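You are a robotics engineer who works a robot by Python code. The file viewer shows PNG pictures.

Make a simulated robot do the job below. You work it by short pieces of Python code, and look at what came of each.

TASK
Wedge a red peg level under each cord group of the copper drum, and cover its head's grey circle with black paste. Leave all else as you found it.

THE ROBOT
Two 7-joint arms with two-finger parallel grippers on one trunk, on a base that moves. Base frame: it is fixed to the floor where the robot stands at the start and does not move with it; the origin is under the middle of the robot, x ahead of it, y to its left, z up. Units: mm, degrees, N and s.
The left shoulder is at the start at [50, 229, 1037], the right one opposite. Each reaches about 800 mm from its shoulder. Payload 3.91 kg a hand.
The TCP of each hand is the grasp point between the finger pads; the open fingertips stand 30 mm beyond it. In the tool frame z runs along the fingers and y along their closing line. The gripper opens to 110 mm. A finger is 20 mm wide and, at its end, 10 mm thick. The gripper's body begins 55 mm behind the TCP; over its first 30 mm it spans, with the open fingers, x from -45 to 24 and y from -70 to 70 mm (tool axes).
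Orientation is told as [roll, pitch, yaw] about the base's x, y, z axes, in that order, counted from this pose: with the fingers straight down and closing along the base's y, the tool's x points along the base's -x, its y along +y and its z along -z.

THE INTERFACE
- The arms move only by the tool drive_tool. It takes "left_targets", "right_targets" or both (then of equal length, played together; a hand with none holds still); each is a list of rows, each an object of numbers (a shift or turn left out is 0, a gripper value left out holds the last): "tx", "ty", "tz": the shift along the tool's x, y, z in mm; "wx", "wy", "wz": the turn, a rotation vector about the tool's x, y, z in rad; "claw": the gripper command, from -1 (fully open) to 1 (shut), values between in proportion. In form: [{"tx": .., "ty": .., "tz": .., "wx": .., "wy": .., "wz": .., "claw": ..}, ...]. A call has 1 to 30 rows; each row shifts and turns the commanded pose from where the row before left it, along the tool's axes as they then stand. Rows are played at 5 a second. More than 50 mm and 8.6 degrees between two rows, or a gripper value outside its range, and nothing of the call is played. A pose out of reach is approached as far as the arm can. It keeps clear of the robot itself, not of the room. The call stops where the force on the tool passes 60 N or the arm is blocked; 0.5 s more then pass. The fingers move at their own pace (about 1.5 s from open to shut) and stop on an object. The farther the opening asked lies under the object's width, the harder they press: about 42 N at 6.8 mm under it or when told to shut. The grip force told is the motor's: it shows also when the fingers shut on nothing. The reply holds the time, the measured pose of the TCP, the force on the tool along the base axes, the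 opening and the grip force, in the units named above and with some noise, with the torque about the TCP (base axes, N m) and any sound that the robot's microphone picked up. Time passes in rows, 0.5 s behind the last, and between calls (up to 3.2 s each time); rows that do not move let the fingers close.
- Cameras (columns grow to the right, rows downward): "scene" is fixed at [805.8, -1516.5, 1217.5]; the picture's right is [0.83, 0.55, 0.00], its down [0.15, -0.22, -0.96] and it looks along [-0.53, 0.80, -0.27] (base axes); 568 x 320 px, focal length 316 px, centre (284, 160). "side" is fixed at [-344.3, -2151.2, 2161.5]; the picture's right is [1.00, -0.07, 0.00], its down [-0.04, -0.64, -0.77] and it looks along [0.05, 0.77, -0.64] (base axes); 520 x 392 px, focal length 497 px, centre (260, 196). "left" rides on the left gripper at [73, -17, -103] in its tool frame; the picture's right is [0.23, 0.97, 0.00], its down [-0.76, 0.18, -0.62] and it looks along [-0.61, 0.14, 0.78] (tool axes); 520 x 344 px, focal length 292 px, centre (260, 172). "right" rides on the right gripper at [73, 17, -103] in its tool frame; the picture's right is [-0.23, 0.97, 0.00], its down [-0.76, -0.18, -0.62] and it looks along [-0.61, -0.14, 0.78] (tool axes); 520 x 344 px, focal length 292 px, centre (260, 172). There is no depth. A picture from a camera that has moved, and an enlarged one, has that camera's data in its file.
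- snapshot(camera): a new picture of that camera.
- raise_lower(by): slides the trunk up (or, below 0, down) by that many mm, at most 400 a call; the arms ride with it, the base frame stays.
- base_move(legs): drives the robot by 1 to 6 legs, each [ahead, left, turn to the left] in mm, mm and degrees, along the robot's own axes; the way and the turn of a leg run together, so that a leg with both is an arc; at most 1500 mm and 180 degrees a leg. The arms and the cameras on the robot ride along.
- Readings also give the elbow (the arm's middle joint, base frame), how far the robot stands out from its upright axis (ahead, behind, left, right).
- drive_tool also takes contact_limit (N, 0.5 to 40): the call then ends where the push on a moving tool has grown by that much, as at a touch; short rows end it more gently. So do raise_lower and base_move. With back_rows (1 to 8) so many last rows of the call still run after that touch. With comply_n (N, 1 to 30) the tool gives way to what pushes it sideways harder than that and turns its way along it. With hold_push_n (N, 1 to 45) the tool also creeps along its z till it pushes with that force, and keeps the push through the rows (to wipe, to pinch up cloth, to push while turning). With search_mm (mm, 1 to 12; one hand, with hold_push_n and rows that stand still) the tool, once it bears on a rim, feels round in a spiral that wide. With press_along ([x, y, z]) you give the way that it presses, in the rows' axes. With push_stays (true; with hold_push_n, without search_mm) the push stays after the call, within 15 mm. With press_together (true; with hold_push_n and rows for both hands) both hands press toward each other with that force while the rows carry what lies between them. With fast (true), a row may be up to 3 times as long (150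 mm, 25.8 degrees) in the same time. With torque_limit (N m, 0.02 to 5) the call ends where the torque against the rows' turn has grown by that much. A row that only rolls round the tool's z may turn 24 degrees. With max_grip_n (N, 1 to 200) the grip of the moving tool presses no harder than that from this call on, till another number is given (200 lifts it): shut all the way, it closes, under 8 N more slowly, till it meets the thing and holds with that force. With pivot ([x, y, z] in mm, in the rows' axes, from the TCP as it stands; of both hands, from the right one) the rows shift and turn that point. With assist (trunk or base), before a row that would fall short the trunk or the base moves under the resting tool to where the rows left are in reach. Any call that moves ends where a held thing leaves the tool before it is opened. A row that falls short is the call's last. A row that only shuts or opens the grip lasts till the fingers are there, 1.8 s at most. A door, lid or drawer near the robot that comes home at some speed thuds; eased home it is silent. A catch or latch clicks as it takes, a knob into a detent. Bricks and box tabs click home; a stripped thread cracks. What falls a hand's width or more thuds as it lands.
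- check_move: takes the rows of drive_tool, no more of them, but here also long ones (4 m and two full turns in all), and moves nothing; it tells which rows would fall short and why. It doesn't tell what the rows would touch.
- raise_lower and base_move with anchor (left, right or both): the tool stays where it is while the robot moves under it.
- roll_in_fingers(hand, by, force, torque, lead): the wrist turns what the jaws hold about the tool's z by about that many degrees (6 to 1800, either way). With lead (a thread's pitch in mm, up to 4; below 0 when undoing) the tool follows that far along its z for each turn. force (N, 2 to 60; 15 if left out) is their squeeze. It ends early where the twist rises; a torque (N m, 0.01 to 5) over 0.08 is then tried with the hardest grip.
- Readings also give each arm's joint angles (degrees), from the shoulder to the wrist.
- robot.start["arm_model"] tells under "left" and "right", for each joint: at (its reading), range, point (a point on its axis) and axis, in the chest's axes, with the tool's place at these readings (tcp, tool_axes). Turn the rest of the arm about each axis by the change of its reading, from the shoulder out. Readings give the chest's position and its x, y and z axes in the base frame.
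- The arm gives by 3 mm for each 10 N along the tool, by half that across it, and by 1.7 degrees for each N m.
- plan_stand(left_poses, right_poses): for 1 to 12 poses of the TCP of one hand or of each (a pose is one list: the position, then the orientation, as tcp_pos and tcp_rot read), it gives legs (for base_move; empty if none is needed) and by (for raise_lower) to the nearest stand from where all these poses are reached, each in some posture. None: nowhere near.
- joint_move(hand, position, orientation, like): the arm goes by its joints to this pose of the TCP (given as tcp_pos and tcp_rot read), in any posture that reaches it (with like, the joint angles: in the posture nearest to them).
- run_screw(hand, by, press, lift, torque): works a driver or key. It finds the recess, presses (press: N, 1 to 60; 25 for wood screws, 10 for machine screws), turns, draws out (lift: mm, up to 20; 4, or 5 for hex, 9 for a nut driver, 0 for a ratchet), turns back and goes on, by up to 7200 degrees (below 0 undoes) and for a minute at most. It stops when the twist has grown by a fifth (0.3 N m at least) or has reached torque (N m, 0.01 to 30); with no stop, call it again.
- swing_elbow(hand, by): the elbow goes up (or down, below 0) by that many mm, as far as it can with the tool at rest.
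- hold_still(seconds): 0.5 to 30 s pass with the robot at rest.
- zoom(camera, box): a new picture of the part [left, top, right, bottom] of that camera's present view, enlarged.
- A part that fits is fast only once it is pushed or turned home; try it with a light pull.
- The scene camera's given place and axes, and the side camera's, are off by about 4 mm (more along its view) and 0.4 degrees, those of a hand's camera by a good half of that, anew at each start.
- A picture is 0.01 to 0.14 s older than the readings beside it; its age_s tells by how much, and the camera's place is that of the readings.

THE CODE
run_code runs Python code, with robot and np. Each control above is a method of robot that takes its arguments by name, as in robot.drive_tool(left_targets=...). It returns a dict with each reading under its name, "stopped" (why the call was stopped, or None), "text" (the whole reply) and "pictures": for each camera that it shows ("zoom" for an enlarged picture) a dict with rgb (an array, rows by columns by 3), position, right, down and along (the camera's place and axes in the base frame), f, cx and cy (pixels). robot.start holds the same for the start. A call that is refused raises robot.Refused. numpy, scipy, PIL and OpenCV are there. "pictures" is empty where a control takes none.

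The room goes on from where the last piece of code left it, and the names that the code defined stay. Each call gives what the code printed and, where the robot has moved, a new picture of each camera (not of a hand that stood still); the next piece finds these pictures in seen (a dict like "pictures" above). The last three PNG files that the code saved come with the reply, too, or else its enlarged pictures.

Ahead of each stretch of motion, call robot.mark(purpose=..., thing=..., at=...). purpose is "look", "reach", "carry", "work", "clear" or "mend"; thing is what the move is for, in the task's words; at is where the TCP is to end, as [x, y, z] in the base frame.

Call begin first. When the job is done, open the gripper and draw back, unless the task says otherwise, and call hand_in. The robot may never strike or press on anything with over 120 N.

Request:
begin()

```text
The code runs in /workdir/runs/start0.
clock: 0.0
left_tcp_pos: [449.7, 149.1, 1043.7]
left_tcp_rot: [0.0, 0.0, 0.0]
left_wrist_force: [0.1, 0.1, 0.8]
left_wrist_torque: [0.01, -0.01, -0.01]
left_finger_gap: 109.9
left_gripper_force: 0.2
left_joint angles: [102.7, 32.8, -70.9, 91.8, 102.7, -115.2, 63.6]
left_elbow: [310.1, 382.5, 1100.2]
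right_tcp_pos: [365.4, -199.7, 1100.1]
right_tcp_rot: [0.0, 0.0, 0.1]
right_wrist_force: [-0.1, -0.5, 0.4]
right_wrist_torque: [-0.04, 0.0, -0.02]
right_finger_gap: 110.0
right_gripper_force: 0.0
right_joint angles: [119.5, 46.3, -78.2, 104.5, -59.4, 115.2, -112.7]
right_elbow: [248.3, -441.5, 1153.6]
trunk travel left (down, up): [-257.0, 246.0]
robot x, y, heading: [1.1, 3.7, 0.1]
stands out: [496.0, 295.0, 451.0, 506.0]
chest position: [-0.2, -0.3, 1036.9]
chest axes: [[1.0, 0.0, 0.0], [0.0, 1.0, 0.0], [0.0, 0.0, 1.0]]
at 0 s; pictures: scene, right, left, side
```

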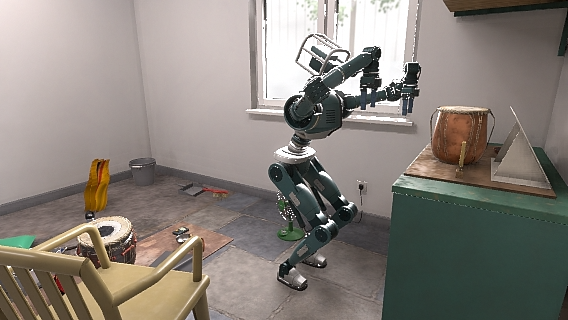

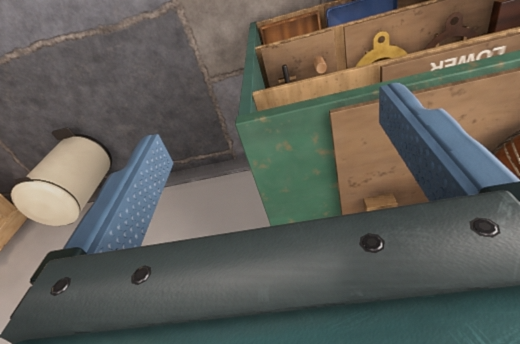

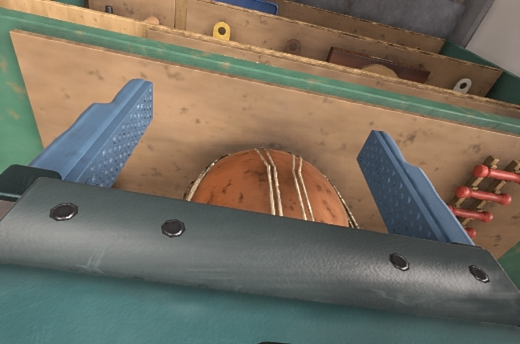

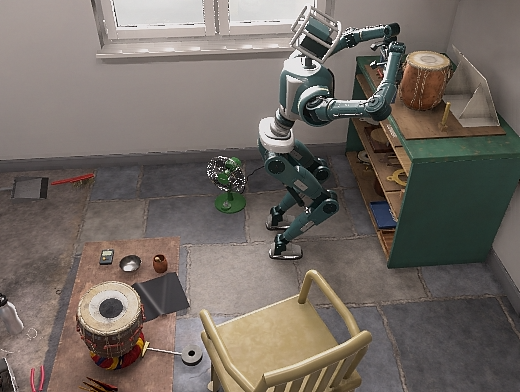

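```python
from PIL import Image
import json
print({k:(v if k not in('pictures',) else list(v)) for k,v in robot.start.items() if k!='text'})
def save(p,name):
    Image.fromarray(np.asarray(p['rgb']).astype(np.uint8)).save(name)
z1=robot.zoom(camera='scene',box=[410,80,568,210])['pictures']['zoom']; save(z1,'z1.png')
z2=robot.zoom(camera='side',box=[360,30,510,150])['pictures']['zoom']; save(z2,'z2.png')
print({k:v for k,v in z1.items() if k!='rgb'}, z1['rgb'].shape)
```

```text
{'stopped': None, 'clock': 0.0, 'left_tcp_pos': [449.7, 149.1, 1043.7], 'left_tcp_rot': [0.0, 0.0, 0.0], 'left_wrist_force': [0.1, 0.1, 0.8], 'left_wrist_torque': [0.01, -0.01, -0.01], 'left_finger_gap': 109.9, 'left_gripper_force': 0.2, 'left_joint angles': [102.7, 32.8, -70.9, 91.8, 102.7, -115.2, 63.6], 'left_elbow': [310.1, 382.5, 1100.2], 'right_tcp_pos': [365.4, -199.7, 1100.1], 'right_tcp_rot': [0.0, 0.0, 0.1], 'right_wrist_force': [-0.1, -0.5, 0.4], 'right_wrist_torque': [-0.04, 0.0, -0.02], 'right_finger_gap': 110.0, 'right_gripper_force': 0.0, 'right_joint angles': [119.5, 46.3, -78.2, 104.5, -59.4, 115.2, -112.7], 'right_elbow': [248.3, -441.5, 1153.6], 'trunk travel left (down, up)': [-257.0, 246.0], 'robot x, y, heading': [1.1, 3.7, 0.1], 'stands out': [496.0, 295.0, 451.0, 506.0], 'chest position': [-0.2, -0.3, 1036.9], 'chest axes': [[1.0, 0.0, 0.0], [0.0, 1.0, 0.0], [0.0, 0.0, 1.0]], 'pictures': ['scene', 'right', 'left', 'side'], 'arm_model': {'left': {'at': [102.7, 32.83, -70.95, 91.77, 102.65, -115.17, 63.63], 'range': [[-66.0, 170.0], [-23.0, 147.0], [-147.0, 147.0], [2.0, 144.0], [-164.0, 164.0], [-115.0, 115.0], [-172.0, 172.0]], 'point': [[50.0, 164.6, 0.0], [50.0, 229.0, 0.0], [126.2, 279.4, 17.2], [312.7, 381.2, 65.9], [368.0, 313.7, 110.7], [450.1, 148.3, 197.4], [450.1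, 148.3, 142.4]], 'axis': [[0.0, -1.0, 0.0], [-0.2199, 0.0, 0.9755], [-0.8197, -0.5421, -0.1848], [0.3805, -0.2743, -0.8831], [-0.4026, 0.8106, -0.4252], [-0.8957, -0.4447, 0.0003], [0.0002, 0.0001, 1.0]], 'slides': [False, False, False, False, False, False, False], 'tcp': [450.0, 148.3, 7.4], 'tool_axes': [[-1.0, -0.0006, 0.0002], [-0.0006, 1.0, -0.0001], [-0.0002, -0.0001, -1.0]]}, 'right': {'at': [119.51, 46.32, -78.19, 104.46, -59.38, 115.16, -112.65], 'range': [[-66.0, 170.0], [-23.0, 147.0], [-147.0, 147.0], [2.0, 144.0], [-164.0, 164.0], [-115.0, 115.0], [-172.0, 172.0]], 'point': [[50.0, -164.6, 0.0], [50.0, -229.0, 0.0], [105.9, -296.3, 31.6], [246.6, -439.7, 116.0], [294.3, -370.1, 166.1], [365.5, -199.7, 252.8], [365.5, -199.7, 197.8]], 'axis': [[0.0, -1.0, 0.0], [0.4926, 0.0, -0.8702], [0.601, -0.7232, 0.3403], [-0.6111, -0.1414, 0.7789], [0.3488, 0.8352, 0.4253], [-0.9228, 0.3854, 0.0], [0.0001, 0.0, -1.0]], 'slides': [False, False, False, False, False, False, False], 'tcp': [365.5, -199.7, 62.8], 'tool_axes': [[-1.0, 0.0002, -0.0001], [0.0002, 1.0, 0.0], [0.0001, 0.0, -1.0]]}}}
{'position': array([  805.8, -1516.5,  1217.5]), 'right': array([0.833 , 0.5533, 0.    ]), 'down': array([ 0.1467, -0.2208, -0.9642]), 'along': array([-0.5335,  0.8032, -0.265 ]), 'f': 779.0, 'cx': -131.1, 'cy': 196.9, 'age_s': 0.023} (320, 568, 3)
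at 0 s; pictures: z1.png, z2.png
```

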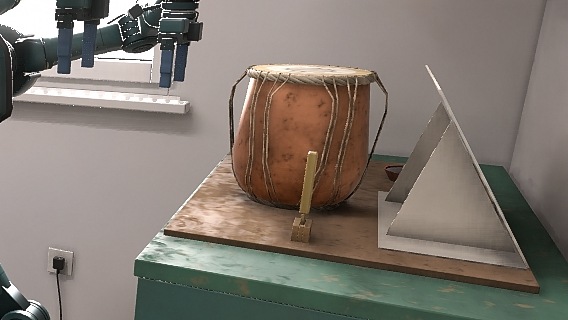

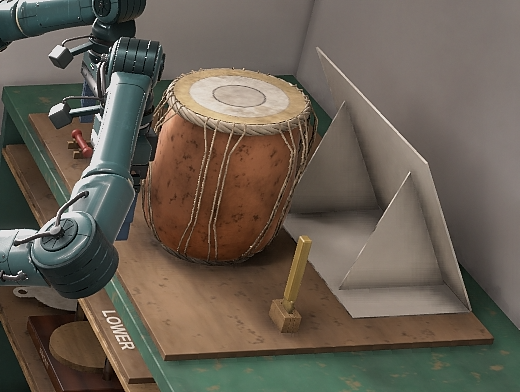

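```python
def zm(cam,box,name,up=2):
    p=robot.zoom(camera=cam,box=box)['pictures']['zoom']
    im=Image.fromarray(np.asarray(p['rgb']).astype(np.uint8))
    if up!=1: im=im.resize((im.width*up,im.height*up),Image.LANCZOS)
    im.save(name)
    return p
z1=zm('scene',[420,95,515,175],'z1.png')
z2=zm('side',[385,42,470,118],'z2.png')
z3=zm('left',[420,130,520,260],'z3.png')
for z in (z1,z2,z3): print({k:v for k,v in z.items() if k!='rgb'}, z['rgb'].shape)
```

```text
{'position': array([  805.8, -1516.5,  1217.5]), 'right': array([0.833 , 0.5533, 0.    ]), 'down': array([ 0.1467, -0.2208, -0.9642]), 'along': array([-0.5335,  0.8032, -0.265 ]), 'f': 1265.8, 'cx': -450.0, 'cy': 260.0, 'age_s': 0.023} (320, 568, 3)
{'position': array([ -344.3, -2151.2,  2161.5]), 'right': array([ 0.9975, -0.0702,  0.    ]), 'down': array([-0.045 , -0.64  , -0.7671]), 'along': array([ 0.0538,  0.7652, -0.6416]), 'f': 2564.9, 'cx': -603.9, 'cy': 794.3, 'age_s': 0.044} (392, 520, 3)
{'position': array([ 377.9,  130.1, 1147. ]), 'right': array([-0.228 ,  0.9737, -0.0013]), 'down': array([0.7627, 0.1794, 0.6215]), 'along': array([ 0.6053,  0.1407, -0.7834]), 'f': 771.8, 'cx': -168.0, 'cy': 111.1, 'age_s': 0.041} (344, 520, 3)
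at 0 s; pictures: z1.png, z2.png, z3.png
```

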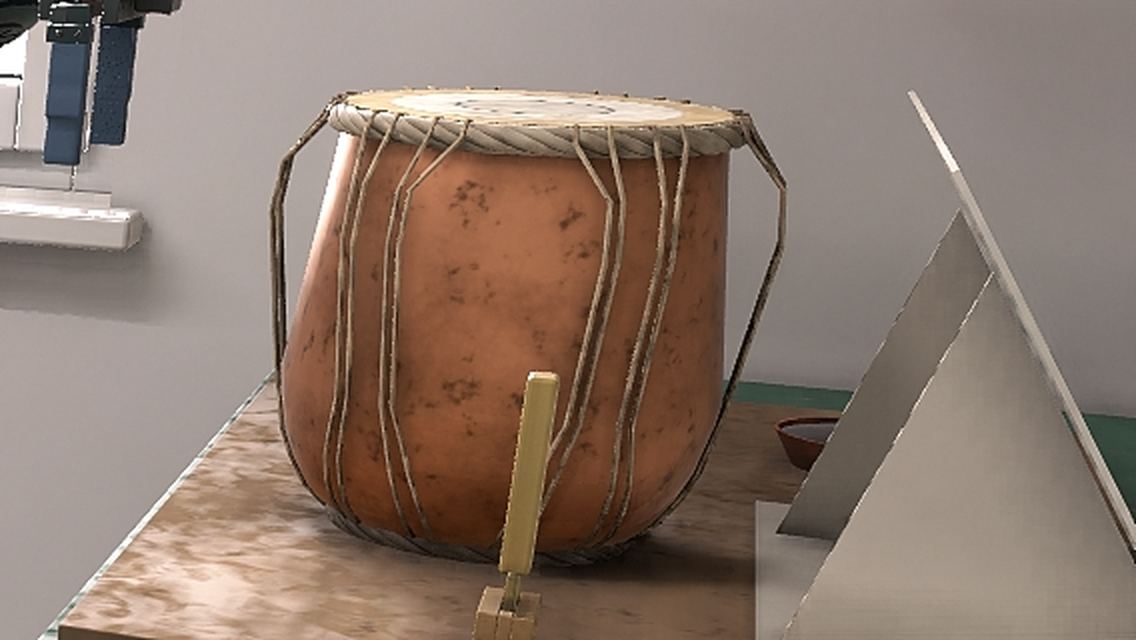

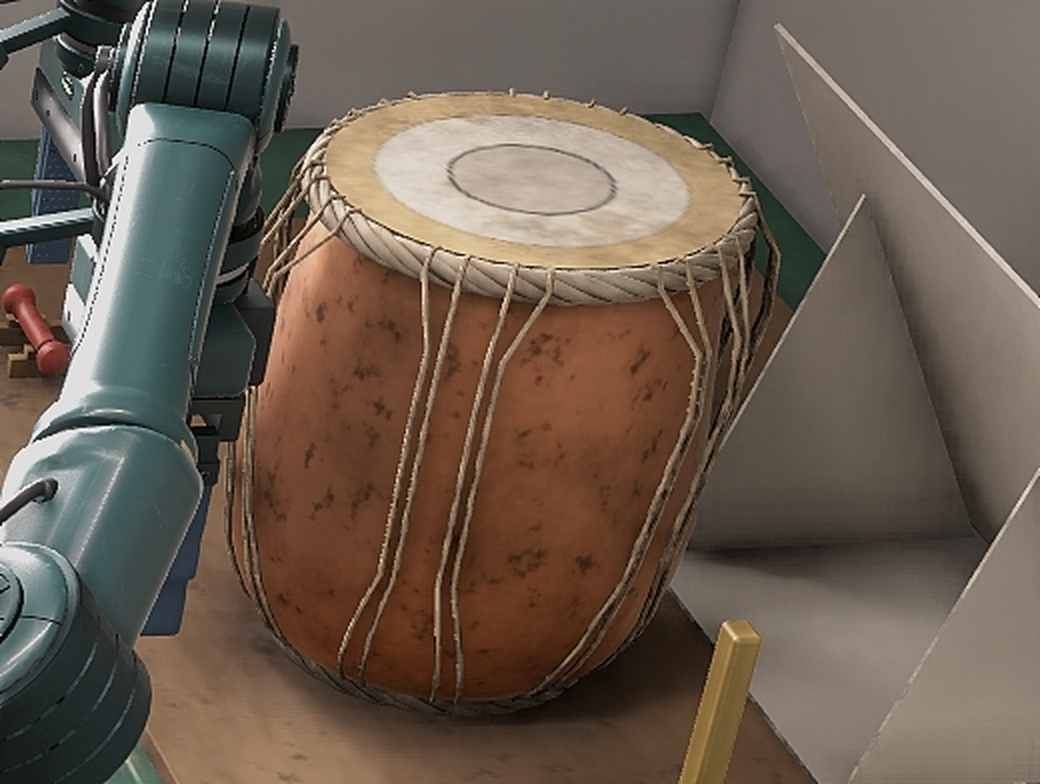

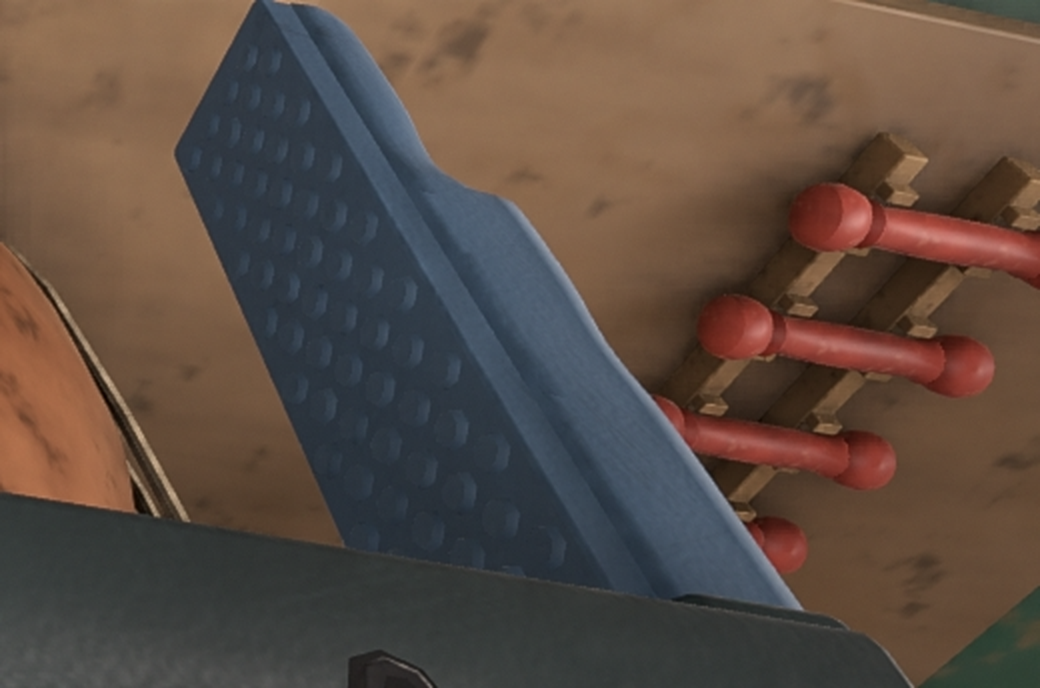

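```python
def ray(p,u,v):
    d=np.array(p['along'])+np.array(p['right'])*(u-p['cx'])/p['f']+np.array(p['down'])*(v-p['cy'])/p['f']
    return np.array(p['position'],float), d/np.linalg.norm(d)
def proj(p,X):
    X=np.asarray(X,float)-np.array(p['position'])
    z=X@np.array(p['along'])
    return np.stack([p['cx']+p['f']*(X@np.array(p['right']))/z, p['cy']+p['f']*(X@np.array(p['down']))/z],-1)
def tri(obs):
    A=np.zeros((3,3));b=np.zeros(3);rs=[]
    for p,u,v in obs:
        o,d=ray(p,u,v);M=np.eye(3)-np.outer(d,d);A+=M;b+=M@o;rs.append((o,M))
    X=np.linalg.solve(A,b)
    return X.round(1),[round(float(np.linalg.norm(M@(X-o))),1) for o,M in rs]
def onz(p,u,v,z):
    o,d=ray(p,u,v);return (o+d*(z-o[2])/d[2]).round(1)
Z1,Z2,Z3=z1,z2,z3
print('head centre',tri([(z1,535/2,107/2),(z2,531/2,179/2)]))
print('stick top',tri([(z1,543/2,375/2),(z2,740/2,630/2)]))
print('mirror top',tri([(z1,911/2,92/2),(z2,779/2,27/2)]))
for a,b in [((372,112),(430,248)),((398,115),(467,255)),((433,118),(513,265)),((469,122),(550,270)),((579,126),(660,267)),((612,126),(687,260)),((410,192),(503,360)),((610,201),(699,357))]:
    print(a,b,tri([(z1,a[0]/2,a[1]/2),(z2,b[0]/2,b[1]/2)]))
print('peg1 near end',tri([(z3,828/2,217/2),(z2,52/2,358/2)]))
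za=zm('scene',[440,130,490,185],'z1.png')
zb=zm('side',[420,90,480,140],'z2.png')
zc=zm('left',[170,130,370,240],'z3.png')
```

```text
head centre (array([ 682.4,  183. , 1061.9]), [3.9, 3.9])
stick top (array([721.9, -73.6, 952.4]), [3.0, 3.0])
mirror top (array([ 865. ,  340.1, 1068. ]), [4.6, 4.6])
(372, 112) (430, 248) (array([ 606.9,  108.6, 1061.9]), [4.8, 4.8])
(398, 115) (467, 255) (array([ 621.8,   98.9, 1062.2]), [5.0, 5.0])
(433, 118) (513, 265) (array([ 640.7,   87. , 1062.4]), [4.6, 4.6])
(469, 122) (550, 270) (array([ 658.7,   84.4, 1061. ]), [3.9, 3.9])
(579, 126) (660, 267) (array([ 712. ,   82.2, 1062.2]), [3.6, 3.6])
(612, 126) (687, 260) (array([ 727.2,   87.8, 1062.6]), [3.7, 3.7])
(410, 192) (503, 360) (array([ 636.9,   65. , 1023.4]), [4.9, 4.9])
(610, 201) (699, 357) (array([ 732.8,   60.9, 1025.2]), [3.3, 3.3])
peg1 near end (array([563.2, 500. , 814.9]), [3.0, 3.0])
at 0 s; pictures: z1.png, z2.png, z3.png
```

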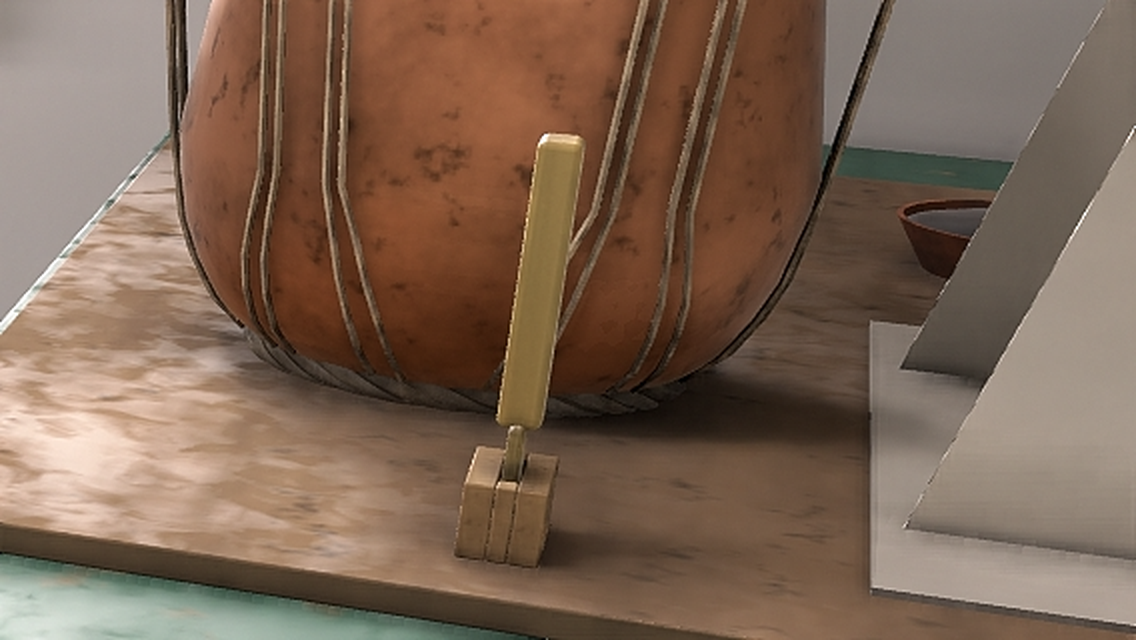

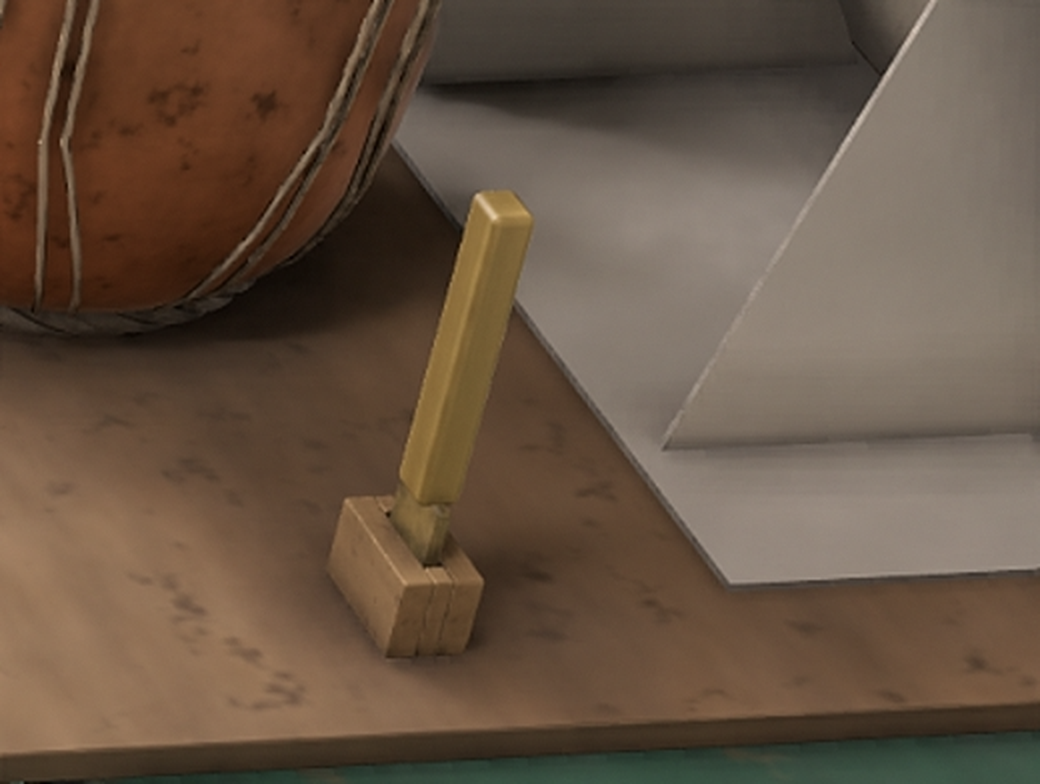

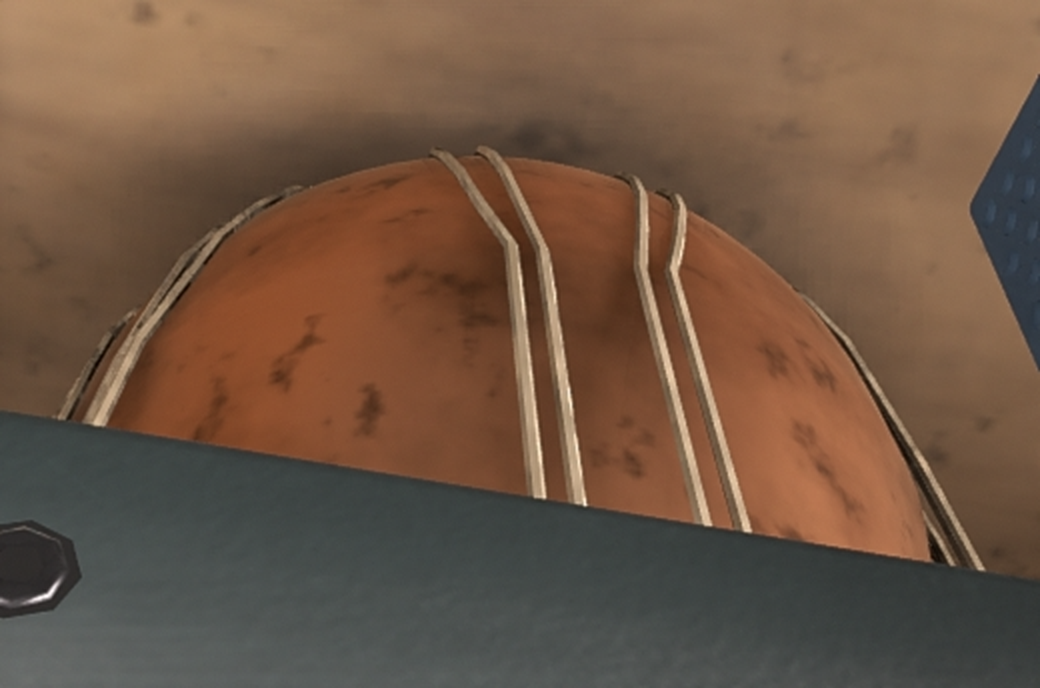

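```python
zd=zm('scene',[60,200,150,280],'z1.png')
ze=zm('side',[330,30,520,170],'z2.png')
zf=zm('side',[180,100,420,280],'z3.png')
S0=robot.start['pictures']
for k in S0: print(k,{a:b for a,b in S0[k].items() if a!='rgb'})
```

```text
scene {'position': array([  805.8, -1516.5,  1217.5]), 'right': array([0.833 , 0.5533, 0.    ]), 'down': array([ 0.1467, -0.2208, -0.9642]), 'along': array([-0.5335,  0.8032, -0.265 ]), 'f': 316.5, 'cx': 284.0, 'cy': 160.0, 'age_s': 0.023}
right {'position': array([ 292.1, -182. , 1202. ]), 'right': array([2.279e-01, 9.737e-01, 6.000e-04]), 'down': array([ 0.7613, -0.1786,  0.6232]), 'along': array([ 0.6069, -0.1416, -0.782 ]), 'f': 291.7, 'cx': 260.0, 'cy': 172.0, 'age_s': 0.043}
left {'position': array([ 377.9,  130.1, 1147. ]), 'right': array([-0.228 ,  0.9737, -0.0013]), 'down': array([0.7627, 0.1794, 0.6215]), 'along': array([ 0.6053,  0.1407, -0.7834]), 'f': 291.7, 'cx': 260.0, 'cy': 172.0, 'age_s': 0.041}
side {'position': array([ -344.3, -2151.2,  2161.5]), 'right': array([ 0.9975, -0.0702,  0.    ]), 'down': array([-0.045 , -0.64  , -0.7671]), 'along': array([ 0.0538,  0.7652, -0.6416]), 'f': 497.3, 'cx': 260.0, 'cy': 196.0, 'age_s': 0.044}
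at 0 s; pictures: z1.png, z2.png, z3.png
```

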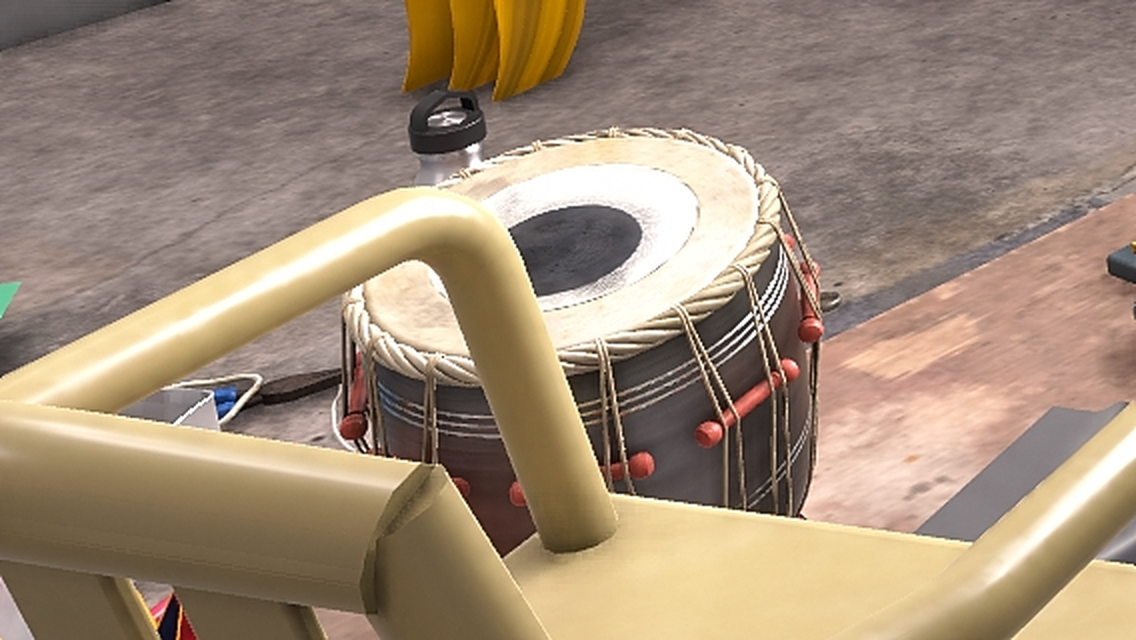

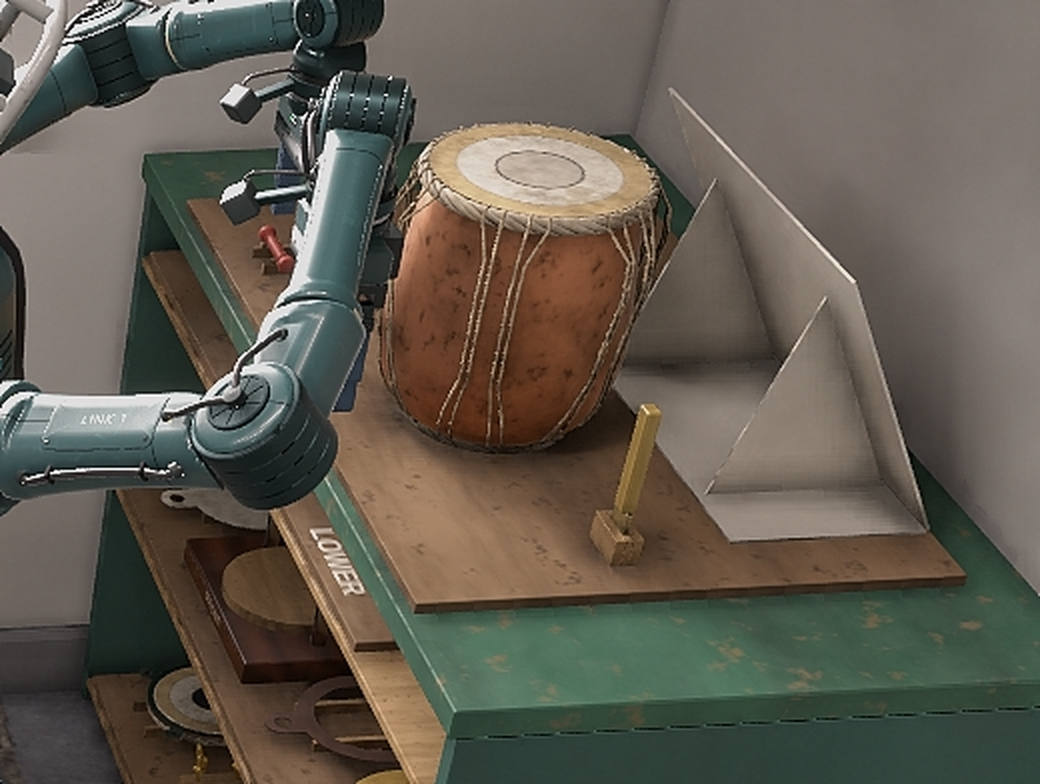

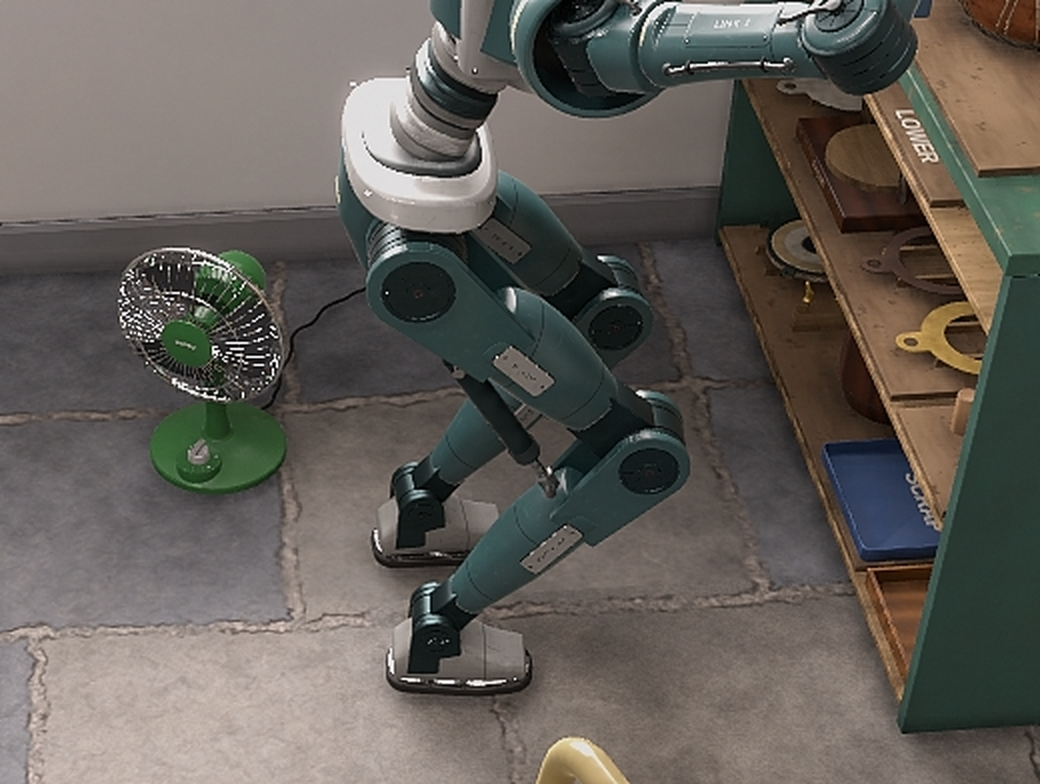

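```python
zg=zm('scene',[380,80,568,210],'z1.png')
print({k:v for k,v in zg.items() if k!='rgb'})
zh=zm('right',[220,60,520,260],'z2.png')
zi=zm('left',[0,0,520,344],'z3.png')
```

```text
{'position': array([  805.8, -1516.5,  1217.5]), 'right': array([0.833 , 0.5533, 0.    ]), 'down': array([ 0.1467, -0.2208, -0.9642]), 'along': array([-0.5335,  0.8032, -0.265 ]), 'f': 779.0, 'cx': -131.1, 'cy': 196.9, 'age_s': 0.023}
at 0 s; pictures: z1.png, z2.png, z3.png
```

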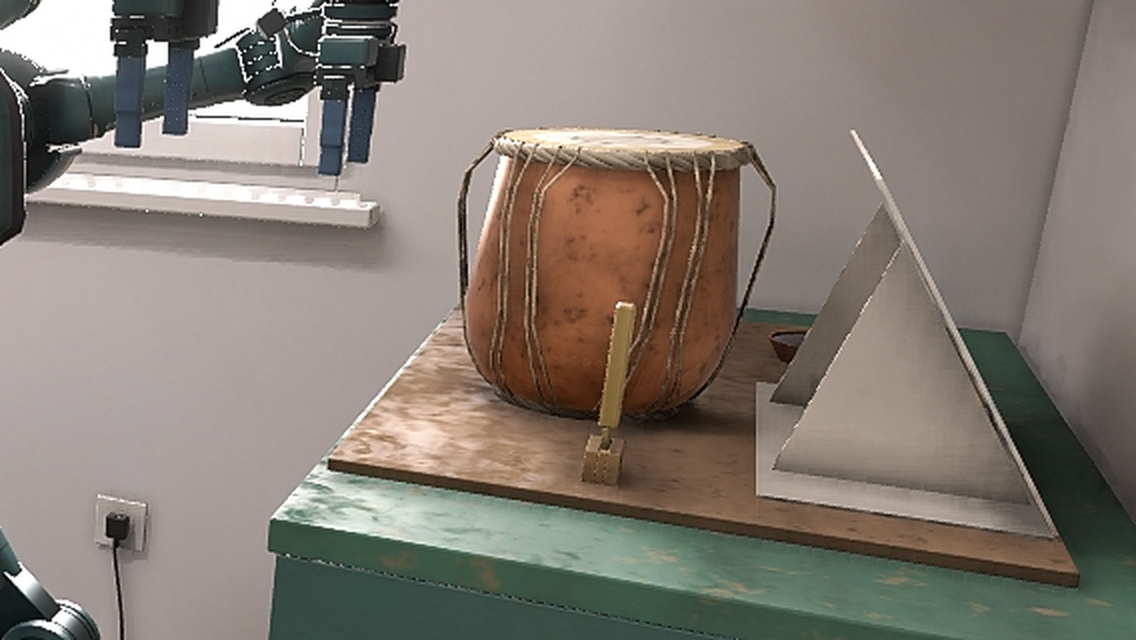

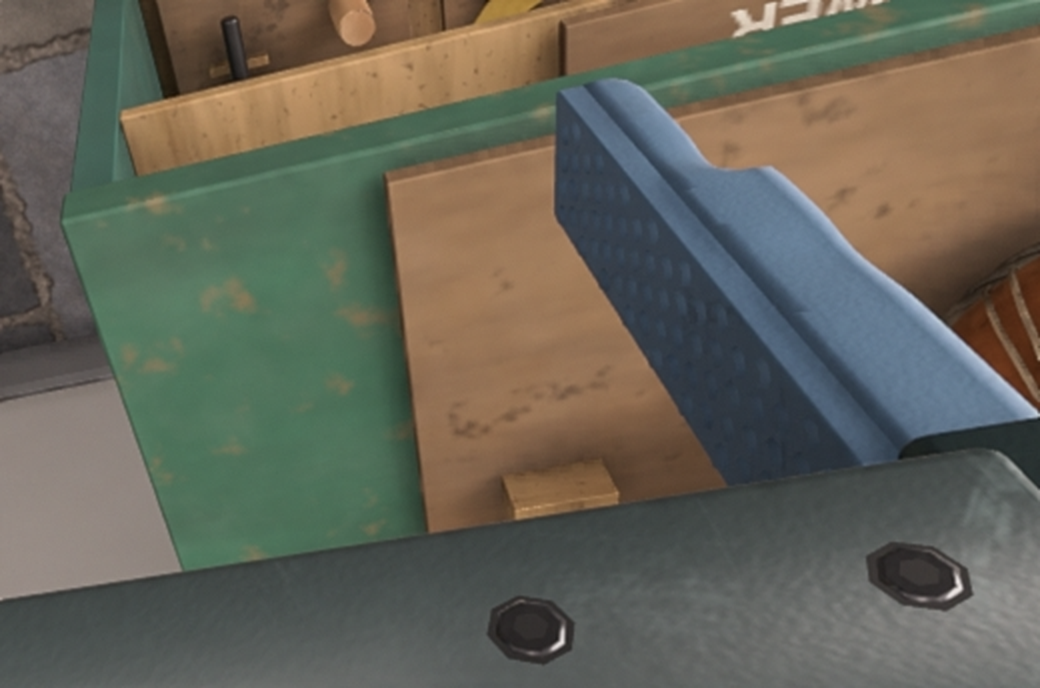

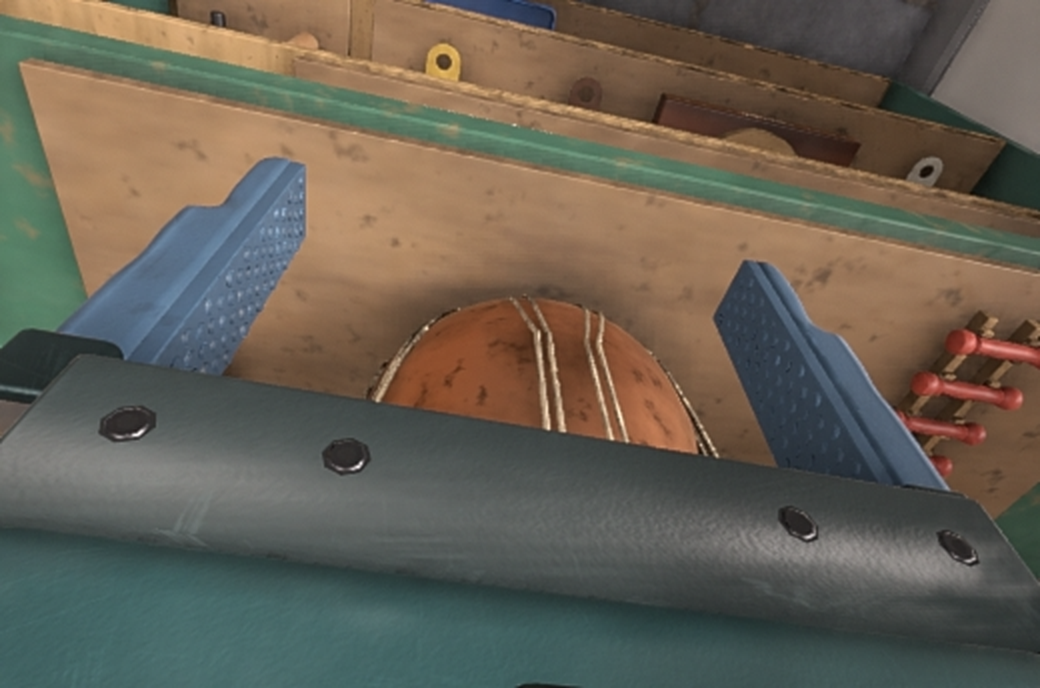

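```python
def T2(*obs): return tri([(p,u/2,v/2) for p,u,v in obs])
print('board corner',T2((zg,328,460),(ze,414,604),(zh,387,183),(zi,20,63)))
print('board corner hands',T2((zh,387,183),(zi,20,63)))
print('board corner fixed',T2((zg,328,460),(ze,414,604)))
print('cab corner',T2((zg,270,520),(ze,455,713),(zh,63,224)))
print('board far corner',T2((zg,1079,574),(ze,965,576)))
print('card top near',T2((zg,881,180),(ze,855,281)))
print('card top far',T2((zg,853,130),(ze,671,89)))
print('card bottom near',T2((zg,1056,537),(ze,928,531)))
print('card base near',T2((zg,757,494),(ze,729,541)))
print('block corner',T2((za,455,555),(zb,389,657),(zh,503,478)))
print('stick top',T2((za,561,138),(zb,503,207)), 'handle bottom',T2((za,520,425),(zb,428,490)))
for u,v in [(828,217),(735,326),(962,366),(867,459),(780,544)]:
    print([list(onz(Z3,u/2,v/2,z)) for z in (815,820,825)])
print('left wall floor', onz(zf,200/2,262/2,0), onz(zf,700/2,240/2,0),'fan',onz(zf,218/2,447/2,10))
print('cab left top',onz(ze,145/2,155/2,787),onz(ze,630/2,135/2,787), 'board left', onz(ze,188/2,200/2,797))
```

```text
board corner (array([ 519. , -126.3,  794. ]), [6.4, 5.0, 2.5, 1.6])
board corner hands (array([ 519.6, -124.2,  794.8]), [0.5, 0.5])
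board corner fixed (array([ 517.1, -141.9,  800.5]), [2.4, 2.4])
cab corner (array([ 511.8, -278. ,  781.8]), [7.1, 5.5, 4.6])
board far corner (array([1027.3, -140.5,  806.5]), [2.6, 2.6])
card top near (array([ 876.1,  -66.6, 1066.1]), [4.8, 4.8])
card top far (array([ 865.3,  340.1, 1068.1]), [4.2, 4.2])
card bottom near (array([1020.8,  -72.9,  812.2]), [3.2, 3.2])
card base near (array([833.3, -71.6, 809.2]), [2.5, 2.5])
block corner (array([714.4, -81.4, 798.2]), [6.5, 7.8, 4.5])
stick top (array([722. , -74.9, 952.6]), [2.8, 2.8]) handle bottom (array([723.2, -74.1, 849.6]), [3.5, 3.5])
[[np.float64(559.8), np.float64(499.2), np.float64(815.0)], [np.float64(557.0), np.float64(493.6), np.float64(820.0)], [np.float64(554.3), np.float64(488.1), np.float64(825.0)]]
[[np.float64(600.7), np.float64(500.5), np.float64(815.0)], [np.float64(597.4), np.float64(494.9), np.float64(820.0)], [np.float64(594.0), np.float64(489.3), np.float64(825.0)]]
[[np.float64(599.3), np.float64(576.1), np.float64(815.0)], [np.float64(596.0), np.float64(569.4), np.float64(820.0)], [np.float64(592.7), np.float64(562.7), np.float64(825.0)]]
[[np.float64(640.3), np.float64(576.8), np.float64(815.0)], [np.float64(636.3), np.float64(570.0), np.float64(820.0)], [np.float64(632.4), np.float64(563.3), np.float64(825.0)]]
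[[np.float64(681.9), np.float64(577.4), np.float64(815.0)], [np.float64(677.3), np.float64(570.6), np.float64(820.0)], [np.float64(672.7), np.float64(563.9), np.float64(825.0)]]
left wall floor [-384.2  859.5    0. ] [482.2 863.8   0. ] fan [-365.2  359.5   10. ]
cab left top [493.  846.9 787. ] [1085.4  861.6  787. ] board left [509.6 702.9 797. ]
at 0 s; pictures: none, as the robot has not moved
```

```python
Sa=zm('scene',[415,100,509,153],'z1.png',3)
Sb=zm('scene',[415,130,509,183],'z2.png',3)
Sc=zm('scene',[340,70,434,123],'z3.png',3)
for z in (Sa,Sb,Sc): print({k:z[k] for k in('f','cx','cy')})
```

```text
{'f': 1910.7, 'cx': -790.7, 'cy': 362.3}
{'f': 1910.7, 'cx': -790.7, 'cy': 181.1}
{'f': 1910.7, 'cx': -337.9, 'cy': 543.4}
at 0 s; pictures: z1.png, z2.png, z3.png
```

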